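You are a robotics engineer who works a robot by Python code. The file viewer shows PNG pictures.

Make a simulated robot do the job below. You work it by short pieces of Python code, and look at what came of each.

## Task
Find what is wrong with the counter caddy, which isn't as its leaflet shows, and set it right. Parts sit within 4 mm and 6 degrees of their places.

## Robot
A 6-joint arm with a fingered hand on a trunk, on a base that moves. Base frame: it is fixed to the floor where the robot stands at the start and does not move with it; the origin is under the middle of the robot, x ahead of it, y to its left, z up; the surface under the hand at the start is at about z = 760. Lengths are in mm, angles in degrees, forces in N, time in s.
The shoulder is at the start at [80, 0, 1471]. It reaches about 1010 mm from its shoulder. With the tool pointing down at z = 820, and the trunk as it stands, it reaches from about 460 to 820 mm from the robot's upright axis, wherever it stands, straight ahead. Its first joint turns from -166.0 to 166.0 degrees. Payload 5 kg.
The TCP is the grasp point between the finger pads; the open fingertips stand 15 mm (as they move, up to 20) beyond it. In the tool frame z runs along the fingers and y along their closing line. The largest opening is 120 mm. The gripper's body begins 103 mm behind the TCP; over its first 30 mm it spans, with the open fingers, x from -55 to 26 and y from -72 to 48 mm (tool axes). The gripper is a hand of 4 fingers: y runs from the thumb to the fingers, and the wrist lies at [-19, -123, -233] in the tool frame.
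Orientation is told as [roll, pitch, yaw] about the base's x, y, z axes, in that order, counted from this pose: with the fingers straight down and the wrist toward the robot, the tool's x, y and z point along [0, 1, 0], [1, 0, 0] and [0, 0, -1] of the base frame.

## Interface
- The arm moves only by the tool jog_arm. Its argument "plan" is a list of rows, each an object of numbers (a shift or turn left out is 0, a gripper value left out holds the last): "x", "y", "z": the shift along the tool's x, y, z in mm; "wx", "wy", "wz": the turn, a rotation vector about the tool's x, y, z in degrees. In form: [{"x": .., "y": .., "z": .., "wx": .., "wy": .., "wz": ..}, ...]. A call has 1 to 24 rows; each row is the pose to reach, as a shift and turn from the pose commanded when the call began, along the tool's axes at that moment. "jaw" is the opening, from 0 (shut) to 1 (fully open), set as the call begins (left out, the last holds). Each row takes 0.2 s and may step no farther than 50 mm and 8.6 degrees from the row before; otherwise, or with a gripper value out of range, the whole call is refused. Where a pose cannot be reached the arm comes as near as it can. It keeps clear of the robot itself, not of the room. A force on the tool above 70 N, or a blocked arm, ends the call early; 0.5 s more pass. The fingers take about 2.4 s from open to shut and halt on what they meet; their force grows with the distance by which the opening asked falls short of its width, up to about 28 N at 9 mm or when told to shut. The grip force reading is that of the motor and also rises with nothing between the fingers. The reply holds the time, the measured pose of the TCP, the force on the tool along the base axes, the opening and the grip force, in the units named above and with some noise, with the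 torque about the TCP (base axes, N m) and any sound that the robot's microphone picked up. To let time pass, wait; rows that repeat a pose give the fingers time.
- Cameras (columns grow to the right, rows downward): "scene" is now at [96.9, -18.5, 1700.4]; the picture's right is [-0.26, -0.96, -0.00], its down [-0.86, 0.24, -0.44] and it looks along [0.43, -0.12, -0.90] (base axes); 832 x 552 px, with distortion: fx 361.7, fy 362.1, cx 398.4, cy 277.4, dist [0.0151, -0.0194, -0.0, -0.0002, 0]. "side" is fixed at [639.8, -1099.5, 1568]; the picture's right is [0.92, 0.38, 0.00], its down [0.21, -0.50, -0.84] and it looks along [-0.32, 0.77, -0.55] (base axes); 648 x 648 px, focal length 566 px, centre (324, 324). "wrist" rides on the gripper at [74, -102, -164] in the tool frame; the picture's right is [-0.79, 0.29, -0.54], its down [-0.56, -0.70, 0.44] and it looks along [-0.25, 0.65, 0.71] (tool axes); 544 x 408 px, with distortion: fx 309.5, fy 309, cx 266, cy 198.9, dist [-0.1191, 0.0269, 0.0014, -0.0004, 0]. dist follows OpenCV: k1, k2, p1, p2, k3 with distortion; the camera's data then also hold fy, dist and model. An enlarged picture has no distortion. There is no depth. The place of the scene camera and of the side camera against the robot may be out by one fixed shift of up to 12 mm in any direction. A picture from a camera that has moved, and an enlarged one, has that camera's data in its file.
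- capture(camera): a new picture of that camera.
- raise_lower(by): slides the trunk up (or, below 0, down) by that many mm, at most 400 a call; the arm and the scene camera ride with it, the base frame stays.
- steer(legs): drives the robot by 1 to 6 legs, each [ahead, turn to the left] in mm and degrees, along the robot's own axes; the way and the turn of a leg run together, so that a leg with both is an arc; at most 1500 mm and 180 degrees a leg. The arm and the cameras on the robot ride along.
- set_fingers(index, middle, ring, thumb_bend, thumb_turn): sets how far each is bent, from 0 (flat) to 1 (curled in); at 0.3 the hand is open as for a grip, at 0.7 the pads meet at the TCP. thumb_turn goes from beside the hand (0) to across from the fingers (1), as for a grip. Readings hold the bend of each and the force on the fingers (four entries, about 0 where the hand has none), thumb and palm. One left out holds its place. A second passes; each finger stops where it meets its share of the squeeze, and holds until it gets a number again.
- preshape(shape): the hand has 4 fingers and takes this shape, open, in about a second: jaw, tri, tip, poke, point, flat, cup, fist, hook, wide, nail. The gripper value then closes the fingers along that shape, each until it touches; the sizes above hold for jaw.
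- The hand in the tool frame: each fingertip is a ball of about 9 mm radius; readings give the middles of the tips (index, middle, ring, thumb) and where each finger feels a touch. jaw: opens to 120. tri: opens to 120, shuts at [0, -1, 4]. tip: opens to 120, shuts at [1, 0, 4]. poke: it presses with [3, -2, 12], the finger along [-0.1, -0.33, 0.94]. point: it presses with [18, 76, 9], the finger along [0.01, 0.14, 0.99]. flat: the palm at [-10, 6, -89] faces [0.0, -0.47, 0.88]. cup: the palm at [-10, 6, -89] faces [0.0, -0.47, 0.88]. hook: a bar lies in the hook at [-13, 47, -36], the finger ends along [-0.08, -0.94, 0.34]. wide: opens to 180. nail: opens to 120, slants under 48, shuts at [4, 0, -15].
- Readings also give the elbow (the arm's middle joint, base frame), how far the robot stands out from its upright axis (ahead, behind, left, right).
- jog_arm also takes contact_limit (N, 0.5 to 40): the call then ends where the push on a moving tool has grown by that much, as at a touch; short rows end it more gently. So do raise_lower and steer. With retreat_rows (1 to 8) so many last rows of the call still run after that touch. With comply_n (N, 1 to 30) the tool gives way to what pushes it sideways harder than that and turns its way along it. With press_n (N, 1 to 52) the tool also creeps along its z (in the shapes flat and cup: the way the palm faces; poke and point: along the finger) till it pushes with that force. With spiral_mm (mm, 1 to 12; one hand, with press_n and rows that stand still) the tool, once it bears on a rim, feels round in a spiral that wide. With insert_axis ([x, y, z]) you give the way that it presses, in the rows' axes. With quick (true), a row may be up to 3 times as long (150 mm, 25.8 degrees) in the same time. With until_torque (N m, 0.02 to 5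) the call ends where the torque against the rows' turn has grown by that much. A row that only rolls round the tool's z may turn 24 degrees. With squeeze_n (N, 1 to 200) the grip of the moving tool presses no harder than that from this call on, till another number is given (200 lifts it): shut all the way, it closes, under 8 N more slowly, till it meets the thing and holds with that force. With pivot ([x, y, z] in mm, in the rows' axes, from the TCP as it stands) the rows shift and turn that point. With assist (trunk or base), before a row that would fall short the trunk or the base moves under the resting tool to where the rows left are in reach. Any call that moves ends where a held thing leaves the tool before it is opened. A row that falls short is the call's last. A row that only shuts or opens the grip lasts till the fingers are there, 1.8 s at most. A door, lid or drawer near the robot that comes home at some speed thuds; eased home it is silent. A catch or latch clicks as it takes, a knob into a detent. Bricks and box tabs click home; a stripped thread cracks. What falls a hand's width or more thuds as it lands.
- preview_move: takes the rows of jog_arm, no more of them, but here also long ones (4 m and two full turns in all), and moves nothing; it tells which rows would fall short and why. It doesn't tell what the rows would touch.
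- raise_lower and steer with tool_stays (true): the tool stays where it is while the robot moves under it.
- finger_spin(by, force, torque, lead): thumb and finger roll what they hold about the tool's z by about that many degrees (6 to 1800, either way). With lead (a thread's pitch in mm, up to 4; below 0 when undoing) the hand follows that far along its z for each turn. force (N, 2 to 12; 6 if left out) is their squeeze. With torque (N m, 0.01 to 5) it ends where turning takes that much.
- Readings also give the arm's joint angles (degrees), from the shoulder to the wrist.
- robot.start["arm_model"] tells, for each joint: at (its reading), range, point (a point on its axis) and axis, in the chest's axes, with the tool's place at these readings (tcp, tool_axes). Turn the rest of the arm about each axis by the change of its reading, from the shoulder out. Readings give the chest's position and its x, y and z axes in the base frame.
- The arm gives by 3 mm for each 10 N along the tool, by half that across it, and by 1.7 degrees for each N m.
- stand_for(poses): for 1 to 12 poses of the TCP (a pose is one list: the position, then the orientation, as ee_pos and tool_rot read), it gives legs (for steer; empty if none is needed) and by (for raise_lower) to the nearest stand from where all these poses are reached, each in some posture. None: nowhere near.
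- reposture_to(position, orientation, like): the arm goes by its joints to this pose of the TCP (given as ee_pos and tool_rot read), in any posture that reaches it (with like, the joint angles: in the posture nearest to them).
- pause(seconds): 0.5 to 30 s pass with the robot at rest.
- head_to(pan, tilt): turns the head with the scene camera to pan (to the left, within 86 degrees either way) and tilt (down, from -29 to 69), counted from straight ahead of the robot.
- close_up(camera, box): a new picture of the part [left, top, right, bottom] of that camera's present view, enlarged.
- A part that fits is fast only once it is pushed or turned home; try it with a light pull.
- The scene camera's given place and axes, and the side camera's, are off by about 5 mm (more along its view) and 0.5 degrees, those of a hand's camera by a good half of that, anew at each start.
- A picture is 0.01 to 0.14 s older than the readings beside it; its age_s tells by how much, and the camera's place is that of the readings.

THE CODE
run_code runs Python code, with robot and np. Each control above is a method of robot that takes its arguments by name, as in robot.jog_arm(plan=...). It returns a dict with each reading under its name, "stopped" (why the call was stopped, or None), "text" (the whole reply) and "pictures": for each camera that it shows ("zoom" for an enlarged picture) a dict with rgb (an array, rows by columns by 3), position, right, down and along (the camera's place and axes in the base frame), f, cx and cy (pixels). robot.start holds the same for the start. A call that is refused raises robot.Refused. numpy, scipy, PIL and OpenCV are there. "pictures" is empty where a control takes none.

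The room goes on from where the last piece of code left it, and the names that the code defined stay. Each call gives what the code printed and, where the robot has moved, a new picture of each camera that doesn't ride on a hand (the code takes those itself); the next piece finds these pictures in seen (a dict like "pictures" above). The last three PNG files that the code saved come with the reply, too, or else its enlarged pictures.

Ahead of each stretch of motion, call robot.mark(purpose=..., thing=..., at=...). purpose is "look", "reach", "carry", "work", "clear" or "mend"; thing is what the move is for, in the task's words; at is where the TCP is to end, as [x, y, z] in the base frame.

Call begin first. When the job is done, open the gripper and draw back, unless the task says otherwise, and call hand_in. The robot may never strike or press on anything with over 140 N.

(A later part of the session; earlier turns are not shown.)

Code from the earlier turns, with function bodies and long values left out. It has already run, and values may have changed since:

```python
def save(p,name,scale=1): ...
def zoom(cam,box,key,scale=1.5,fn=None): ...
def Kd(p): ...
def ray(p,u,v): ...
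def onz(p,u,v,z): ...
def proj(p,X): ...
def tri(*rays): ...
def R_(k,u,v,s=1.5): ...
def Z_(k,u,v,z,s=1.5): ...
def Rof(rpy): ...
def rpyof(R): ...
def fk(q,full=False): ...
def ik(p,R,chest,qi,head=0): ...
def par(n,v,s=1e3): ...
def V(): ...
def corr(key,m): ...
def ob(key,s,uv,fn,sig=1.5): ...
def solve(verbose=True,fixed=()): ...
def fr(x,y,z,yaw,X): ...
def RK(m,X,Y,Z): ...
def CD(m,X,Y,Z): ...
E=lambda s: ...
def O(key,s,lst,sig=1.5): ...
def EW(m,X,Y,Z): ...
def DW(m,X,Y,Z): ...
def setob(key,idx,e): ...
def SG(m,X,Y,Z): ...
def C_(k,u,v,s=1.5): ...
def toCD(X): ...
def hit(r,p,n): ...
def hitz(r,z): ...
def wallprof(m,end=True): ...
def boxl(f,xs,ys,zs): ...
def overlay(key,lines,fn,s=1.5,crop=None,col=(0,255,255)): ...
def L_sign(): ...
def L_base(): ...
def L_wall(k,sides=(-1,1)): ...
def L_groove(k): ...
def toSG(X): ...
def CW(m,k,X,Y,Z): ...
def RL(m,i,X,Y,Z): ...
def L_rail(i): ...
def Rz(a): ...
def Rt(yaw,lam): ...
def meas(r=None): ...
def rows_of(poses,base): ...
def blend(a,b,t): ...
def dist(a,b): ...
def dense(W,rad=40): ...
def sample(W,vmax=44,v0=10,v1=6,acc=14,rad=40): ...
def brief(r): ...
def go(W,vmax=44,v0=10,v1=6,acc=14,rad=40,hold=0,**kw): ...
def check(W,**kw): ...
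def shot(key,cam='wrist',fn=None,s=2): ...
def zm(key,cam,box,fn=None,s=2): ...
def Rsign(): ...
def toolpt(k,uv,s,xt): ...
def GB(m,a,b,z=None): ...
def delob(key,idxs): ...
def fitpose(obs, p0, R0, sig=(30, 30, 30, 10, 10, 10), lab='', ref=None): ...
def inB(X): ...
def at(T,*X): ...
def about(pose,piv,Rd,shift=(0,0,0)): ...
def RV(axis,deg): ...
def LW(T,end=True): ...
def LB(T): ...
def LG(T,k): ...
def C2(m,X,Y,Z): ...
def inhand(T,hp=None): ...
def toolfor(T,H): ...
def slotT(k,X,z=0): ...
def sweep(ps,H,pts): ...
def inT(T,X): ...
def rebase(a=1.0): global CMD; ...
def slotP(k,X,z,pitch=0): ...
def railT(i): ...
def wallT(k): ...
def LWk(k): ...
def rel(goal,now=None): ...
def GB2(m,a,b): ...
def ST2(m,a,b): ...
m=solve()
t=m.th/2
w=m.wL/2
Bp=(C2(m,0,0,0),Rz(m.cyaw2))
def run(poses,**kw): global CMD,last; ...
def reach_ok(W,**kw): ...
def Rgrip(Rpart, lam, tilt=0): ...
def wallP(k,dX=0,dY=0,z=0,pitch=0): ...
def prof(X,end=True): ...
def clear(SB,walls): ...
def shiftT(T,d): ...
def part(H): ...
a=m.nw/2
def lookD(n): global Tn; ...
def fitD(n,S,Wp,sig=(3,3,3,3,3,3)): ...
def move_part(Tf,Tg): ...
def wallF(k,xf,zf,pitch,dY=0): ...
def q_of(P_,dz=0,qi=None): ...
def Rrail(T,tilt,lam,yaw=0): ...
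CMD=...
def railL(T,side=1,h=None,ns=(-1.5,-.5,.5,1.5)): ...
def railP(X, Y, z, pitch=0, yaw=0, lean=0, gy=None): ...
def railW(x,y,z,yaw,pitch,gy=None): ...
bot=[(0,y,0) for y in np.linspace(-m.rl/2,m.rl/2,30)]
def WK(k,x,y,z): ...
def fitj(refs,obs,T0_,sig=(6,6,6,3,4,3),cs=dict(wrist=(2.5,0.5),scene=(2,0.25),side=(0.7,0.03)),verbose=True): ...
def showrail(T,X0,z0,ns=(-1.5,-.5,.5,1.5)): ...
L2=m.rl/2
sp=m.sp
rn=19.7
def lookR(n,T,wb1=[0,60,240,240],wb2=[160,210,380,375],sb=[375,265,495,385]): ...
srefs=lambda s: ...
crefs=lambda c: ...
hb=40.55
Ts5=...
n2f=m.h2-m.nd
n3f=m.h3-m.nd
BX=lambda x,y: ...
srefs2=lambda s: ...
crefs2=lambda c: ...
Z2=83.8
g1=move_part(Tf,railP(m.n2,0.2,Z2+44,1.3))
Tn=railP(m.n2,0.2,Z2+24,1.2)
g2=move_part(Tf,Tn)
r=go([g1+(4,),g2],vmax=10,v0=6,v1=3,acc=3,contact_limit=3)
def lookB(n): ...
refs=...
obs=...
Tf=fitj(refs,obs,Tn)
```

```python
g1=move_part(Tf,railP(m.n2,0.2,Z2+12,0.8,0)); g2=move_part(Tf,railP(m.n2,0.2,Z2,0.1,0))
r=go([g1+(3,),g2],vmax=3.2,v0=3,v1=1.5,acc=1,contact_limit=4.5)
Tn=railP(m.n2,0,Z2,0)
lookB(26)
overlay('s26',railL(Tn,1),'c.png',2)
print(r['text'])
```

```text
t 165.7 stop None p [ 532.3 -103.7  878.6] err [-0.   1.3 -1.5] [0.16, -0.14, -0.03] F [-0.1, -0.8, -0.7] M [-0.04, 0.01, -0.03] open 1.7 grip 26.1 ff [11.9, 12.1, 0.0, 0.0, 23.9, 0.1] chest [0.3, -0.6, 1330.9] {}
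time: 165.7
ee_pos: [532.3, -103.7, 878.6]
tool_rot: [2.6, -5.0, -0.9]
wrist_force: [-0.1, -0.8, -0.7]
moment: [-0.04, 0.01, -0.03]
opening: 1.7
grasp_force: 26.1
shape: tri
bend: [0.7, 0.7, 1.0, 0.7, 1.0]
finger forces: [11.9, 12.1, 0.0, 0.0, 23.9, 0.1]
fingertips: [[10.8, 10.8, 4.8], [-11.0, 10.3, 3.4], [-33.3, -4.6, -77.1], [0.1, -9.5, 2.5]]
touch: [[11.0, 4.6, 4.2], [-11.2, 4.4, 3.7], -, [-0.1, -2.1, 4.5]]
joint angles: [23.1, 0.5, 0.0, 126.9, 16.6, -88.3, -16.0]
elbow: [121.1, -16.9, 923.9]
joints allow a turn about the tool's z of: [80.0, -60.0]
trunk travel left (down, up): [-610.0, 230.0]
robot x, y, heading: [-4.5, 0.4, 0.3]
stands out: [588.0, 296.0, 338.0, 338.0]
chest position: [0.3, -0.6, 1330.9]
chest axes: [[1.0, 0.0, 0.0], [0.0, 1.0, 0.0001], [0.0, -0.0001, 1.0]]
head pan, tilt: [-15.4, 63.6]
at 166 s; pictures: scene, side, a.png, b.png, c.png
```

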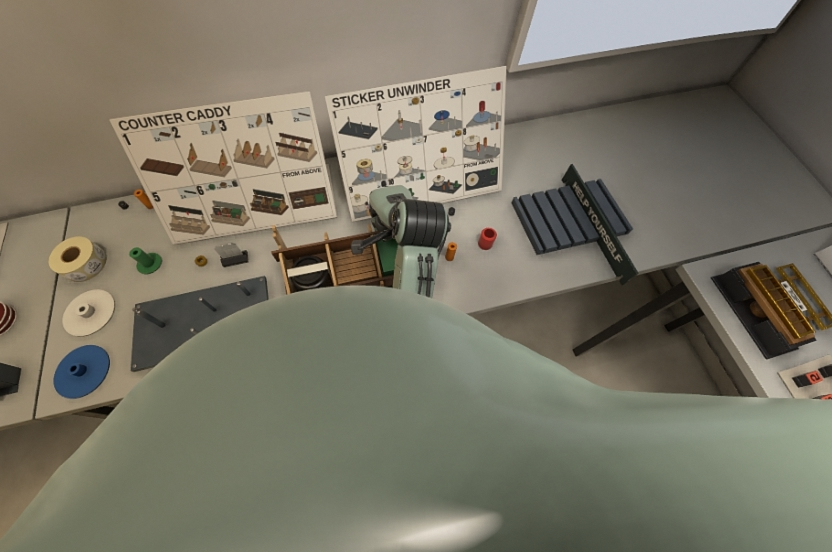

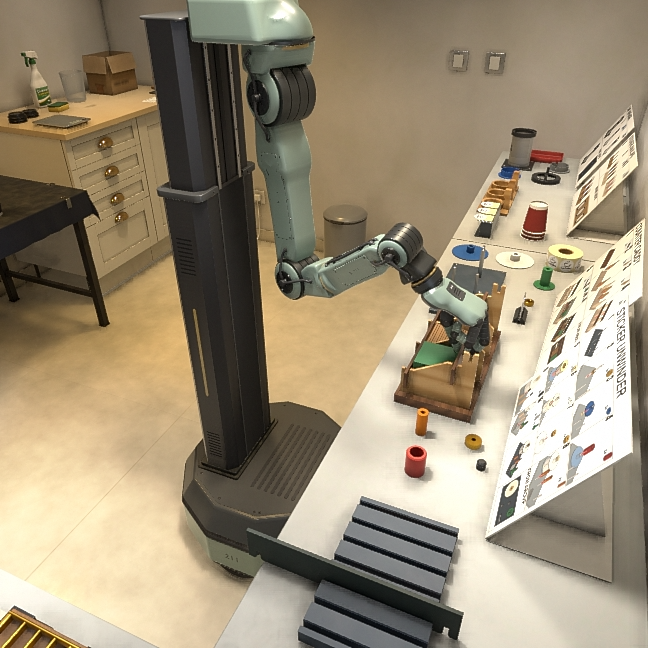

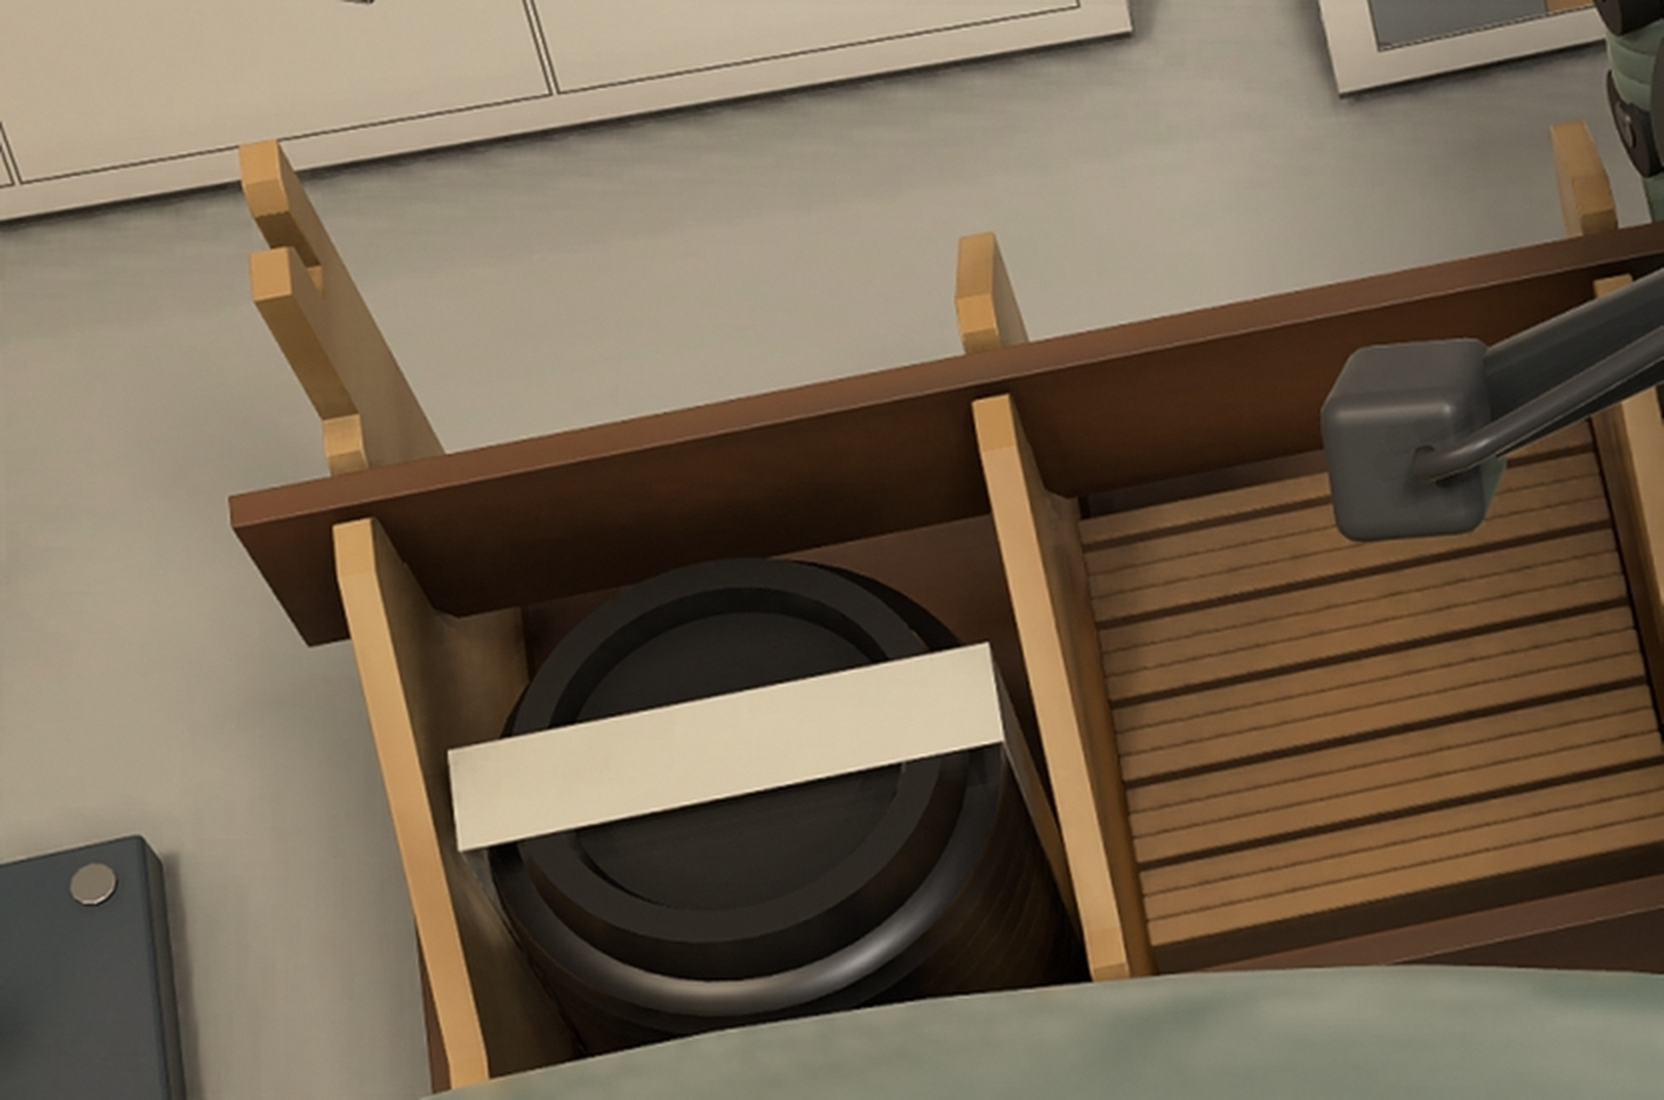

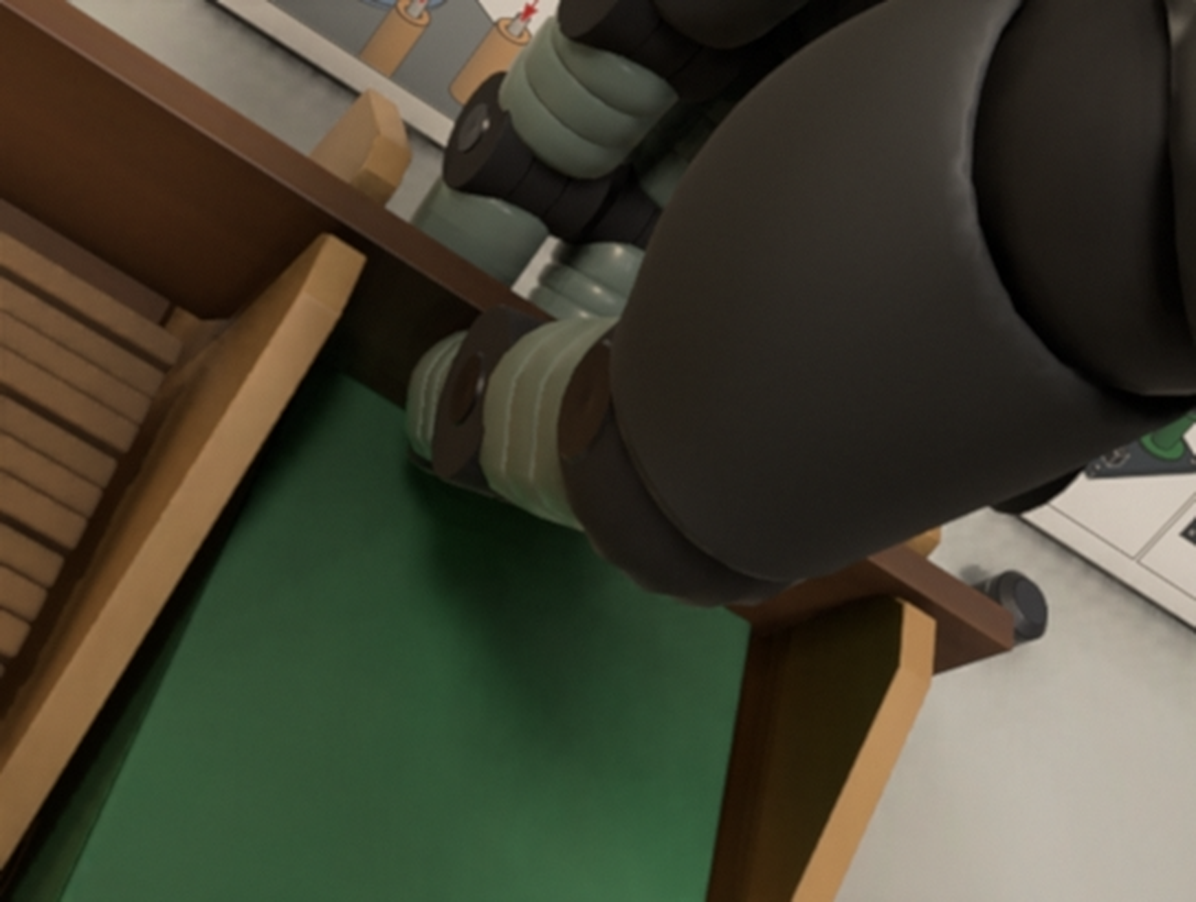

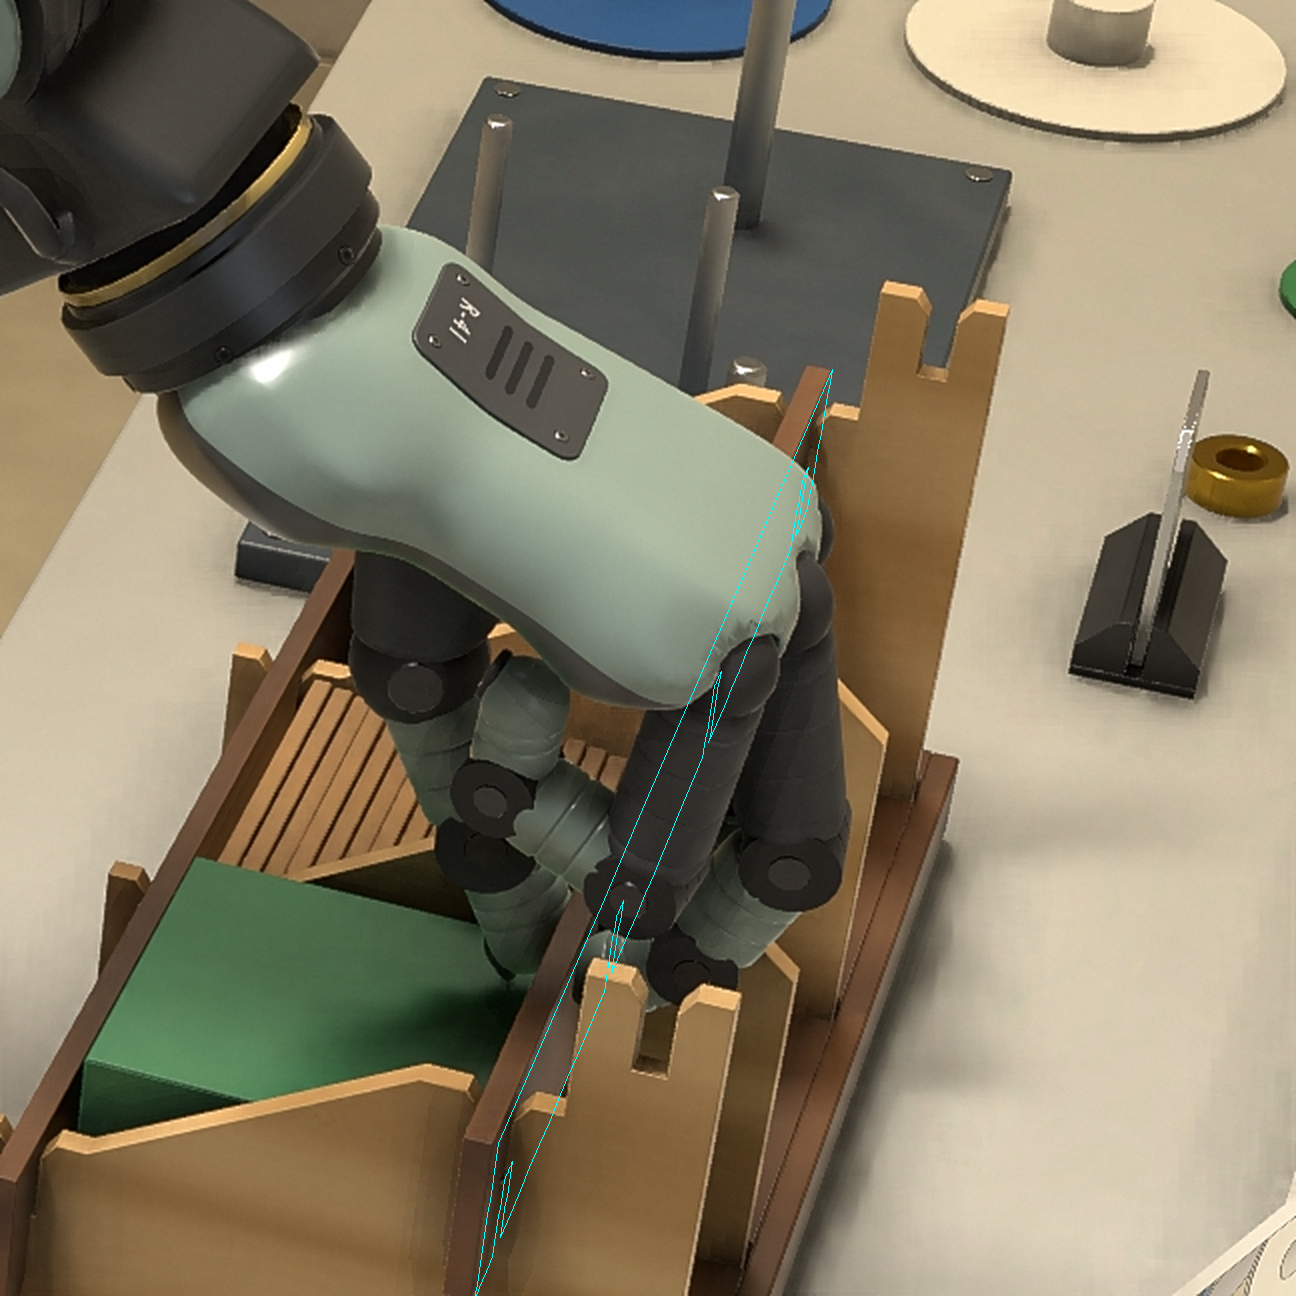

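```python
robot.mark(purpose='clear',thing='back rail of the counter caddy',at=(CMD[0]+np.array([0,0,80])).tolist())
Rs=Rrail(Ts5,-4.2,0,0.8)
SGr=(at(Ts5,0,-6,m.sh_-12.0)-Rs@np.array([0,0.3,3.8]),Rs)
print(SGr[0],rpyof(Rs))
p0,R0=CMD
Wr=[(p0+np.array([0,0,88.]),R0,22),(np.array([500,-330,965.]),Rrail(Bp,-4,0,-35),70),(SGr[0]+np.array([0,4,80.]),Rs,45),(SGr[0]+np.array([0,0,1.0]),Rs)]
assert reach_ok(Wr,vmax=46,v0=8,v1=4,acc=9)
r=run([tuple(CMD)]*2,jaw=0.19)
zm('s27','side',[405,255,535,385],'c0.png',2)
overlay('s27',railL(Tn,1),'c.png',2)
robot.mark(purpose='reach',thing='sign of the counter caddy (in the rack)',at=SGr[0].tolist())
print(len(sample([tuple(CMD)]+Wr,47,8,4,10,40)))
r=go(Wr,vmax=47,v0=8,v1=4,acc=10)
p,R=meas(); print(inT(Ts5,p))
if not r['stopped'] and abs(inT(Ts5,p)[0])<3 and 50<inT(Ts5,p)[2]<56.5:
    r=run([tuple(CMD)]*2,jaw=0,squeeze_n=26)
print(r['text'])
for k in r['touch']:
    if k is not None and not isinstance(k,str): print(inT(Ts5,meas()[0]+meas()[1]@np.array(k,float)))
zm('w28','wrist',[0,60,440,390],'a0.png',2.2)
zm('s28','side',[235,440,495,630],'b0.png',2)
zm('c28','scene',[265,200,445,319],'c.png',2)
signL=lambda T,sd: railL(T,sd,m.sh_,(-1.5,1.5))
overlay('w28',signL(Ts5,-1),'a.png',2.2)
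overlay('s28',signL(Ts5,1),'b.png',2)
```

```text
[ 471.  -638.7  818.7] [ -0.   -4.1 -90.6]
20 rows: every row is in reach
t 167.2 stop None p [ 532.2 -103.7  878.3] err [-0.1  1.3 -1.8] [0.16, 0.06, -0.03] F [-0.3, -0.1, 0.6] M [0.02, 0.01, 0.01] open 23.9 grip 0.0 ff [0.0, 0.0, 0.0, 0.0, 0.0, 0.1] chest [0.3, -0.6, 1330.9] {}
20
t 171.5 stop None p [ 470.1 -638.2  818.7] err [-0.9  0.5 -1. ] [0.2, -0.01, 0.06] F [-0.6, 0.8, -0.3] M [-0.01, 0.0, 0.02] open 23.9 grip 0.0 ff [0.0, 0.1, 0.0, 0.0, 0.0, 0.0] chest [0.5, -0.7, 1330.9] {}
[-1.1 -6.9 53. ]
t 173.6 stop None p [ 470.4 -639.2  817.6] err [-0.6 -0.5 -2.1] [0.2, -0.01, -0.04] F [-0.8, -0.4, 0.4] M [-0.05, 0.02, -0.05] open 0.1 grip 25.5 ff [14.1, 11.9, 0.0, 0.0, 24.6, 0.0] chest [0.3, -1.0, 1330.9] {}
time: 173.6
ee_pos: [470.4, -639.2, 817.6]
tool_rot: [0.0, -3.9, -90.6]
wrist_force: [-0.8, -0.4, 0.4]
mean force: [-0.22, -0.66, 0.08]
moment: [-0.05, 0.02, -0.05]
opening: 0.1
grasp_force: 25.5
shape: tri
bend: [0.7, 0.7, 1.0, 0.68, 1.0]
finger forces: [14.1, 11.9, 0.0, 0.0, 24.6, 0.0]
fingertips: [[11.5, 7.1, 5.9], [-11.2, 7.3, 3.9], [-33.1, -6.9, -75.3], [1.1, -11.5, 3.3]]
touch: [[11.7, 1.2, 4.3], [-10.7, 1.5, 4.2], -, [1.0, -4.5, 2.8]]
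joint angles: [53.3, 38.0, 0.0, 59.9, -25.8, -65.6, 41.2]
elbow: [247.5, -226.9, 1031.3]
joints allow a turn about the tool's z of: [40.0, -90.0]
trunk travel left (down, up): [-610.0, 230.0]
robot x, y, heading: [-4.5, 0.4, 0.3]
stands out: [563.0, 296.0, 338.0, 694.0]
chest position: [0.3, -1.0, 1330.9]
chest axes: [[1.0, -0.0001, 0.0], [0.0001, 1.0, 0.0004], [0.0, -0.0004, 1.0]]
head pan, tilt: [-15.4, 63.6]
[ 1.3  5.1 47.7]
[  1.8 -17.3  47.9]
[-4.4 -5.6 48.8]
at 174 s; pictures: scene, side, c.png, a.png, b.png
```

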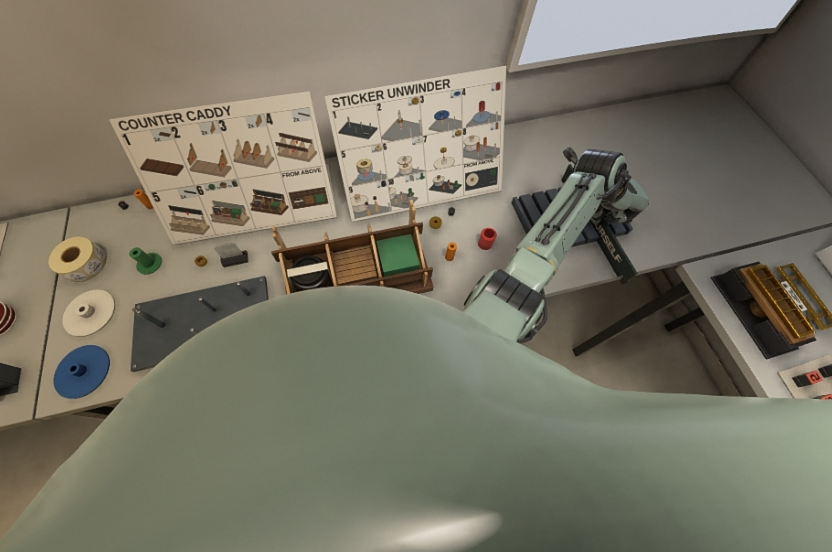

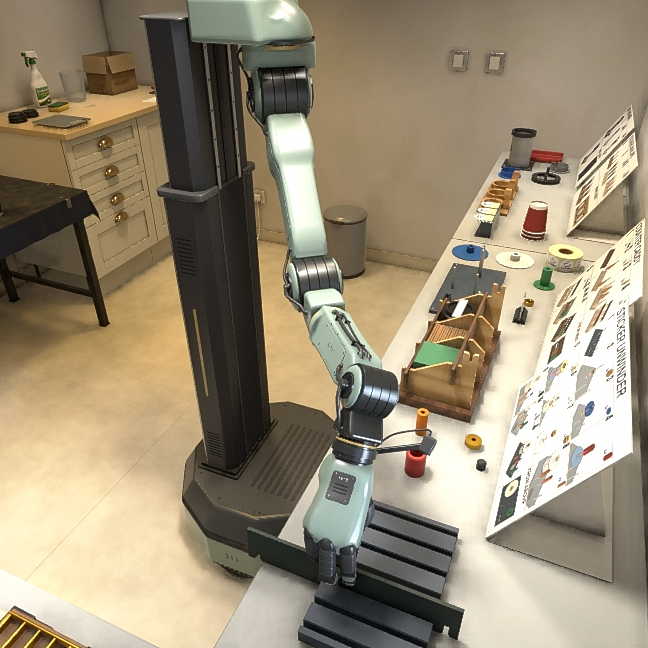

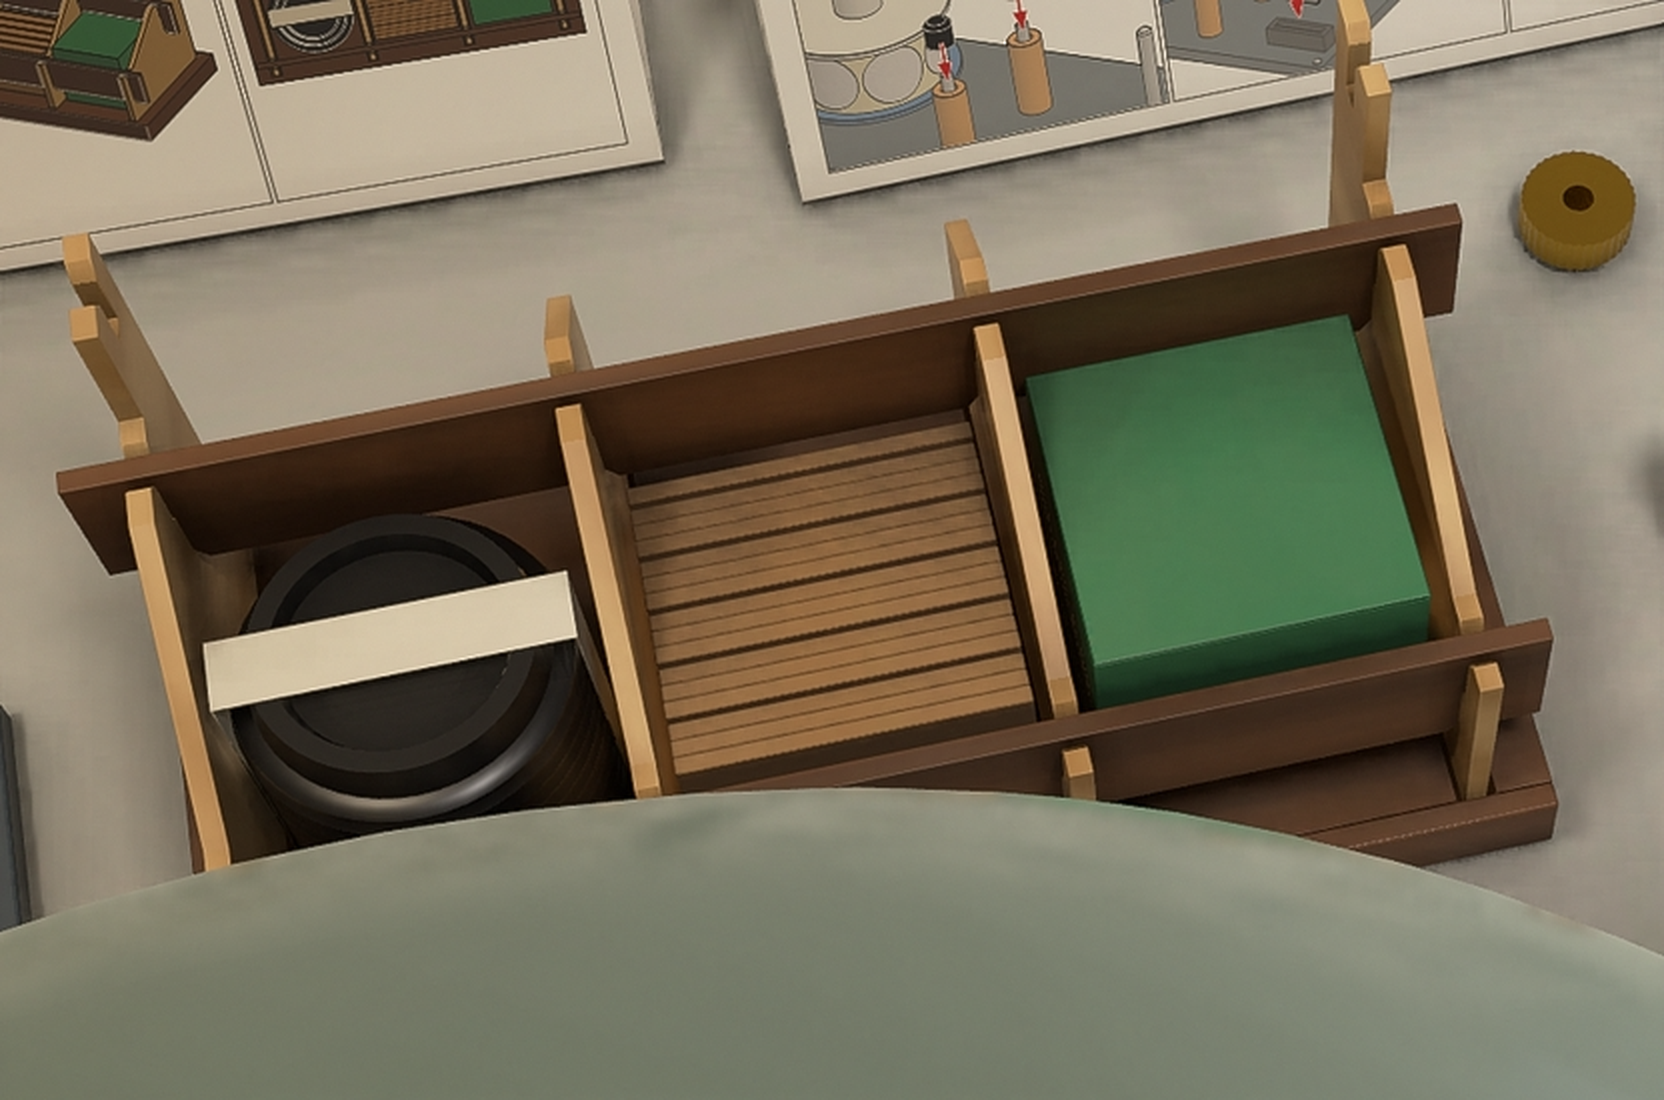

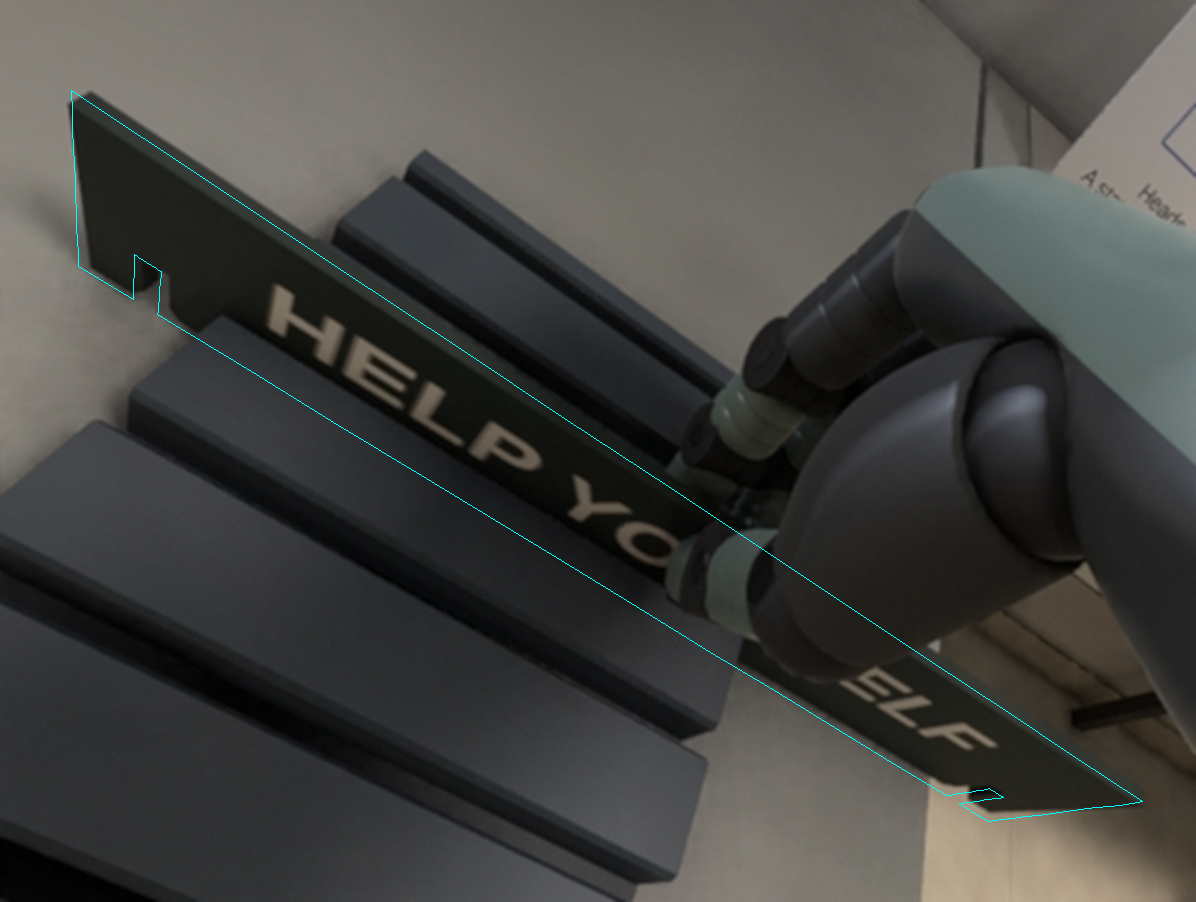

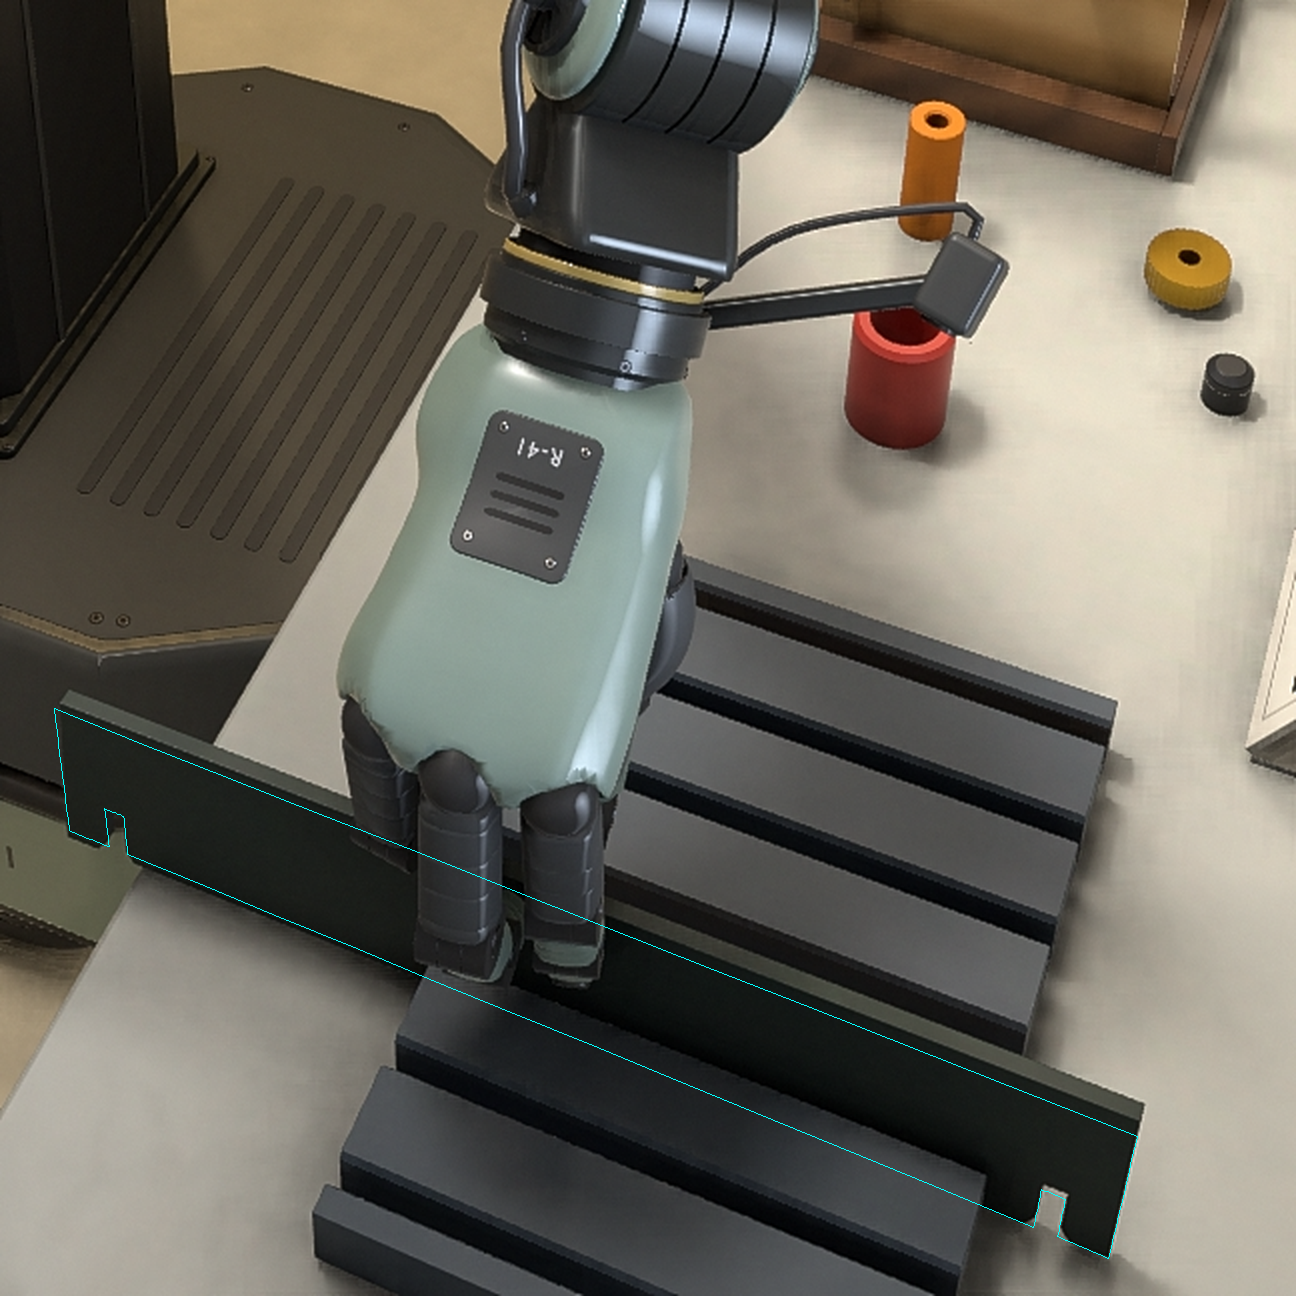

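```python
Tsf=fitpose([('s28',2,(62,704),(t,-L2,m.sh_)),('s28',2,(68,833),(t,-L2,0),3),('s28',2,(1141,1120),(t,L2,m.sh_)),('s28',2,(1108,1256),(t,L2,0)),
 ('w28',2.2,(68,104),(-t,L2,m.sh_),5),('w28',2.2,(90,264),(-t,L2,0),5),('w28',2.2,(990,812),(-t,-L2,0),5),('w28',2.2,(1140,803),(-t,-L2,m.sh_),5)],*Ts5,sig=(2,1,0.4,6,0.2,1),ref=Ts5[1])
Hs=inhand(Tsf); gY=inT(Tsf,meas()[0])[1]; print(gY,inT(Tsf,meas()[0]))
robot.mark(purpose='carry',thing='sign of the counter caddy',at=toolfor(railP(m.n3,0,118.7),Hs)[0].tolist())
Tup=(Tsf[0],Rz(m.ryaw-90.1))
g1=move_part(Tsf,shiftT((Tsf[0],blend(Tsf,Tup,0.6)[1]),[0,0.2,2])); g2=move_part(Tsf,shiftT(Tup,[0,0.3,26]))
print(g1[0]-CMD[0],g2[0]-CMD[0])
r=go([g1+(1,),g2],vmax=6,v0=3,v1=6,acc=2,contact_limit=4)
print(r['text'])
```

```text
p [ 476.8 -640.1  765.7] rot xyz [-3.86, -0.05, 0.26] sd [0.32, 0.49, 0.34, 0.63, 0.15, 0.15] res [2.3, 0.7, 1.1, 0.4, 2.8, 2.2, 1.2, 1.8]
-6.279911153597267 [ 2.6 -6.3 51.9]
[ 0.  -1.9  2. ] [ 0.1 -3.2 26. ]
t 175.5 stop None p [ 470.2 -640.9  843.6] err [-0.8  1.1 -2. ] [0.14, -0.11, 0.13] F [0.0, 0.1, -0.7] M [-0.01, 0.02, 0.02] open 0.3 grip 26.0 ff [12.9, 12.2, 0.1, 0.1, 25.0, 0.0] chest [0.3, -1.0, 1330.9] {}
time: 175.5
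ee_pos: [470.2, -640.9, 843.6]
tool_rot: [0.0, -0.2, -90.4]
wrist_force: [0.0, 0.1, -0.7]
moment: [-0.01, 0.02, 0.02]
opening: 0.3
grasp_force: 26.0
shape: tri
bend: [0.7, 0.7, 1.0, 0.68, 1.0]
finger forces: [12.9, 12.2, 0.1, 0.1, 25.0, 0.0]
fingertips: [[9.5, 6.6, 5.3], [-11.2, 7.3, 3.9], [-32.7, -5.0, -78.0], [0.1, -12.0, 3.4]]
touch: [[9.9, 0.9, 5.2], [-10.7, 1.6, 4.2], -, [0.1, -4.2, 3.3]]
joint angles: [54.3, 40.9, 0.0, 60.4, -22.1, -71.1, 37.7]
elbow: [254.9, -240.7, 1049.3]
joints allow a turn about the tool's z of: [40.0, -80.0]
trunk travel left (down, up): [-610.0, 230.0]
robot x, y, heading: [-4.5, 0.4, 0.3]
stands out: [562.0, 296.0, 338.0, 699.0]
chest position: [0.3, -1.0, 1330.9]
chest axes: [[1.0, 0.0, 0.0], [0.0, 1.0, 0.0004], [0.0, -0.0004, 1.0]]
head pan, tilt: [-15.4, 63.6]
at 176 s; pictures: scene, side
```

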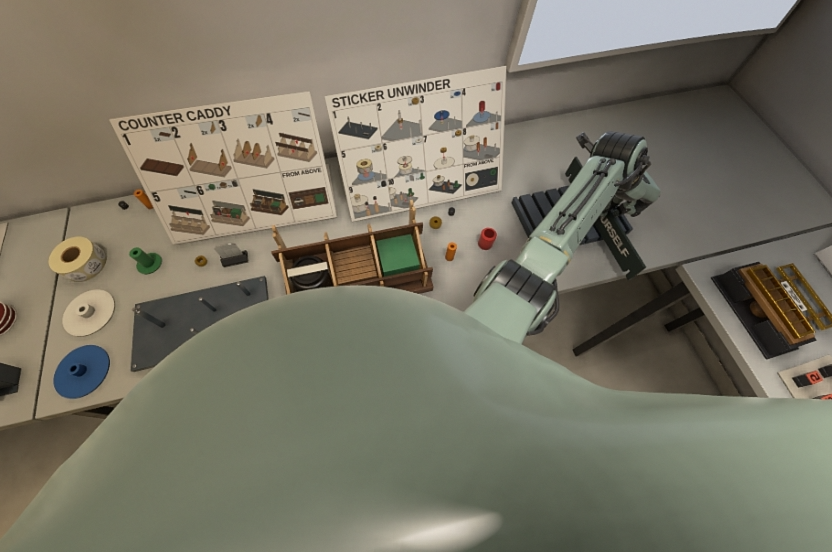

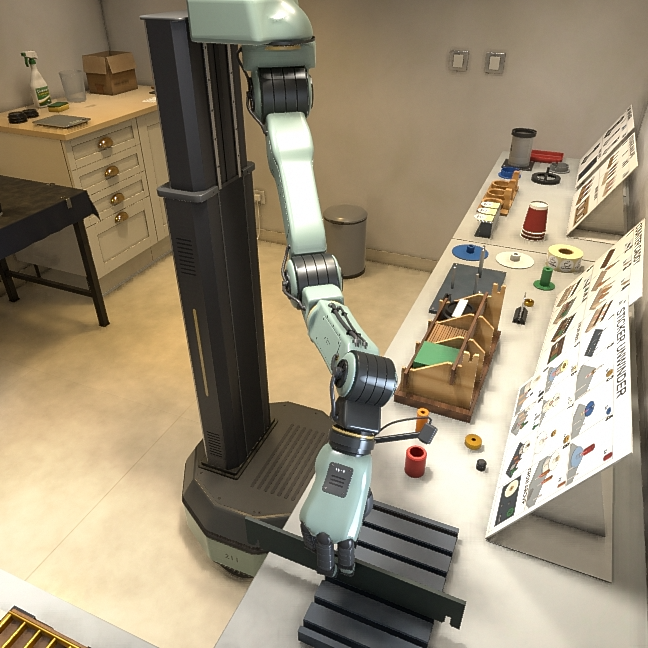

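```python
Hr=Hs
Wc=[toolfor(railW(472,-628,92,-87,0),Hr)+(35,),
    toolfor(railW(488,-520,152,-50,0),Hr)+(60,),
    toolfor(railW(535,-370,177,-2,0),Hr)+(60,),
    toolfor(railP(m.n3-2,-45,177,0),Hr)+(30,),
    toolfor(railP(m.n3,0,168,0),Hr)]
ps=dense([tuple(CMD)]+Wc)
S_=sweep(ps,Hr,bot).reshape(-1,3); SB=np.array([inB(x) for x in S_])
c=clear(SB,[0,1,2,3]); print('walls',c)
s=(SB[:,1]>-175)&(SB[:,1]<175); print('over caddy X',SB[s,0].min(),SB[s,0].max(),'z',SB[s,2].min())
s2=(S_[:,1]>-450)&(S_[:,1]<-200); print('between z',S_[s2,2].min()-m.tz,'x max',S_[s2,0].max())
print([q_of(q,-140,[30,0,0,110,0,-80,0])[0].round(0)[5] for q in Wc])
ok=reach_ok(Wc,vmax=46,v0=10,v1=6,acc=10)
if ok and min(c)>9:
    r=go(Wc,vmax=46,v0=10,v1=6,acc=10)
    Tn=part(Hr)
    zm('c29','scene',[250,185,450,317],'a.png',2)
    zm('w29','wrist',[0,40,440,370],'b.png',2.2)
    zm('s29','side',[420,235,560,375],'c.png',2)
    print(r['text'])
```

```text
walls [10.0, 57.8, 56.7, 10.0]
over caddy X 46.00823328204184 60.88398389580046 z 168.0
between z 141.10352316602314 x max 630.1776331792894
[np.float64(-80.0), np.float64(-93.0), np.float64(-107.0), np.float64(-112.0), np.float64(-110.0)]
23 rows: every row is in reach
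t 180.6 stop None p [568.1 -33.  979.8] err [ 0.7 -0.1 -1.9] [-0.0, -0.16, 0.11] F [-0.8, -0.1, -0.4] M [0.0, 0.0, 0.01] open 0.9 grip 25.6 ff [13.5, 10.8, 0.0, 0.0, 24.2, 0.0] chest [0.4, -0.6, 1330.9] {}
time: 180.6
ee_pos: [568.1, -33.0, 979.8]
tool_rot: [-0.1, -0.3, -1.5]
wrist_force: [-0.8, -0.1, -0.4]
moment: [0.0, 0.0, 0.01]
opening: 0.9
grasp_force: 25.6
shape: tri
bend: [0.7, 0.71, 1.0, 0.68, 1.0]
finger forces: [13.5, 10.8, 0.0, 0.0, 24.2, 0.0]
fingertips: [[9.5, 6.6, 5.3], [-14.0, 7.4, 3.9], [-32.7, -5.0, -78.0], [-1.3, -11.2, 2.3]]
touch: [[10.0, 1.8, 4.8], [-12.7, 1.2, 4.1], -, [-1.6, -5.5, 3.4]]
joint angles: [7.6, 15.8, 0.0, 131.2, 3.9, -109.8, -3.6]
elbow: [228.2, -20.9, 949.4]
joints allow a turn about the tool's z of: [40.0, -40.0]
trunk travel left (down, up): [-610.0, 230.0]
robot x, y, heading: [-4.5, 0.4, 0.3]
stands out: [625.0, 296.0, 338.0, 338.0]
chest position: [0.4, -0.6, 1330.9]
chest axes: [[1.0, 0.0, -0.0001], [0.0, 1.0, 0.0001], [0.0001, -0.0001, 1.0]]
head pan, tilt: [-15.4, 63.6]
at 181 s; pictures: scene, side, a.png, b.png, c.png
```

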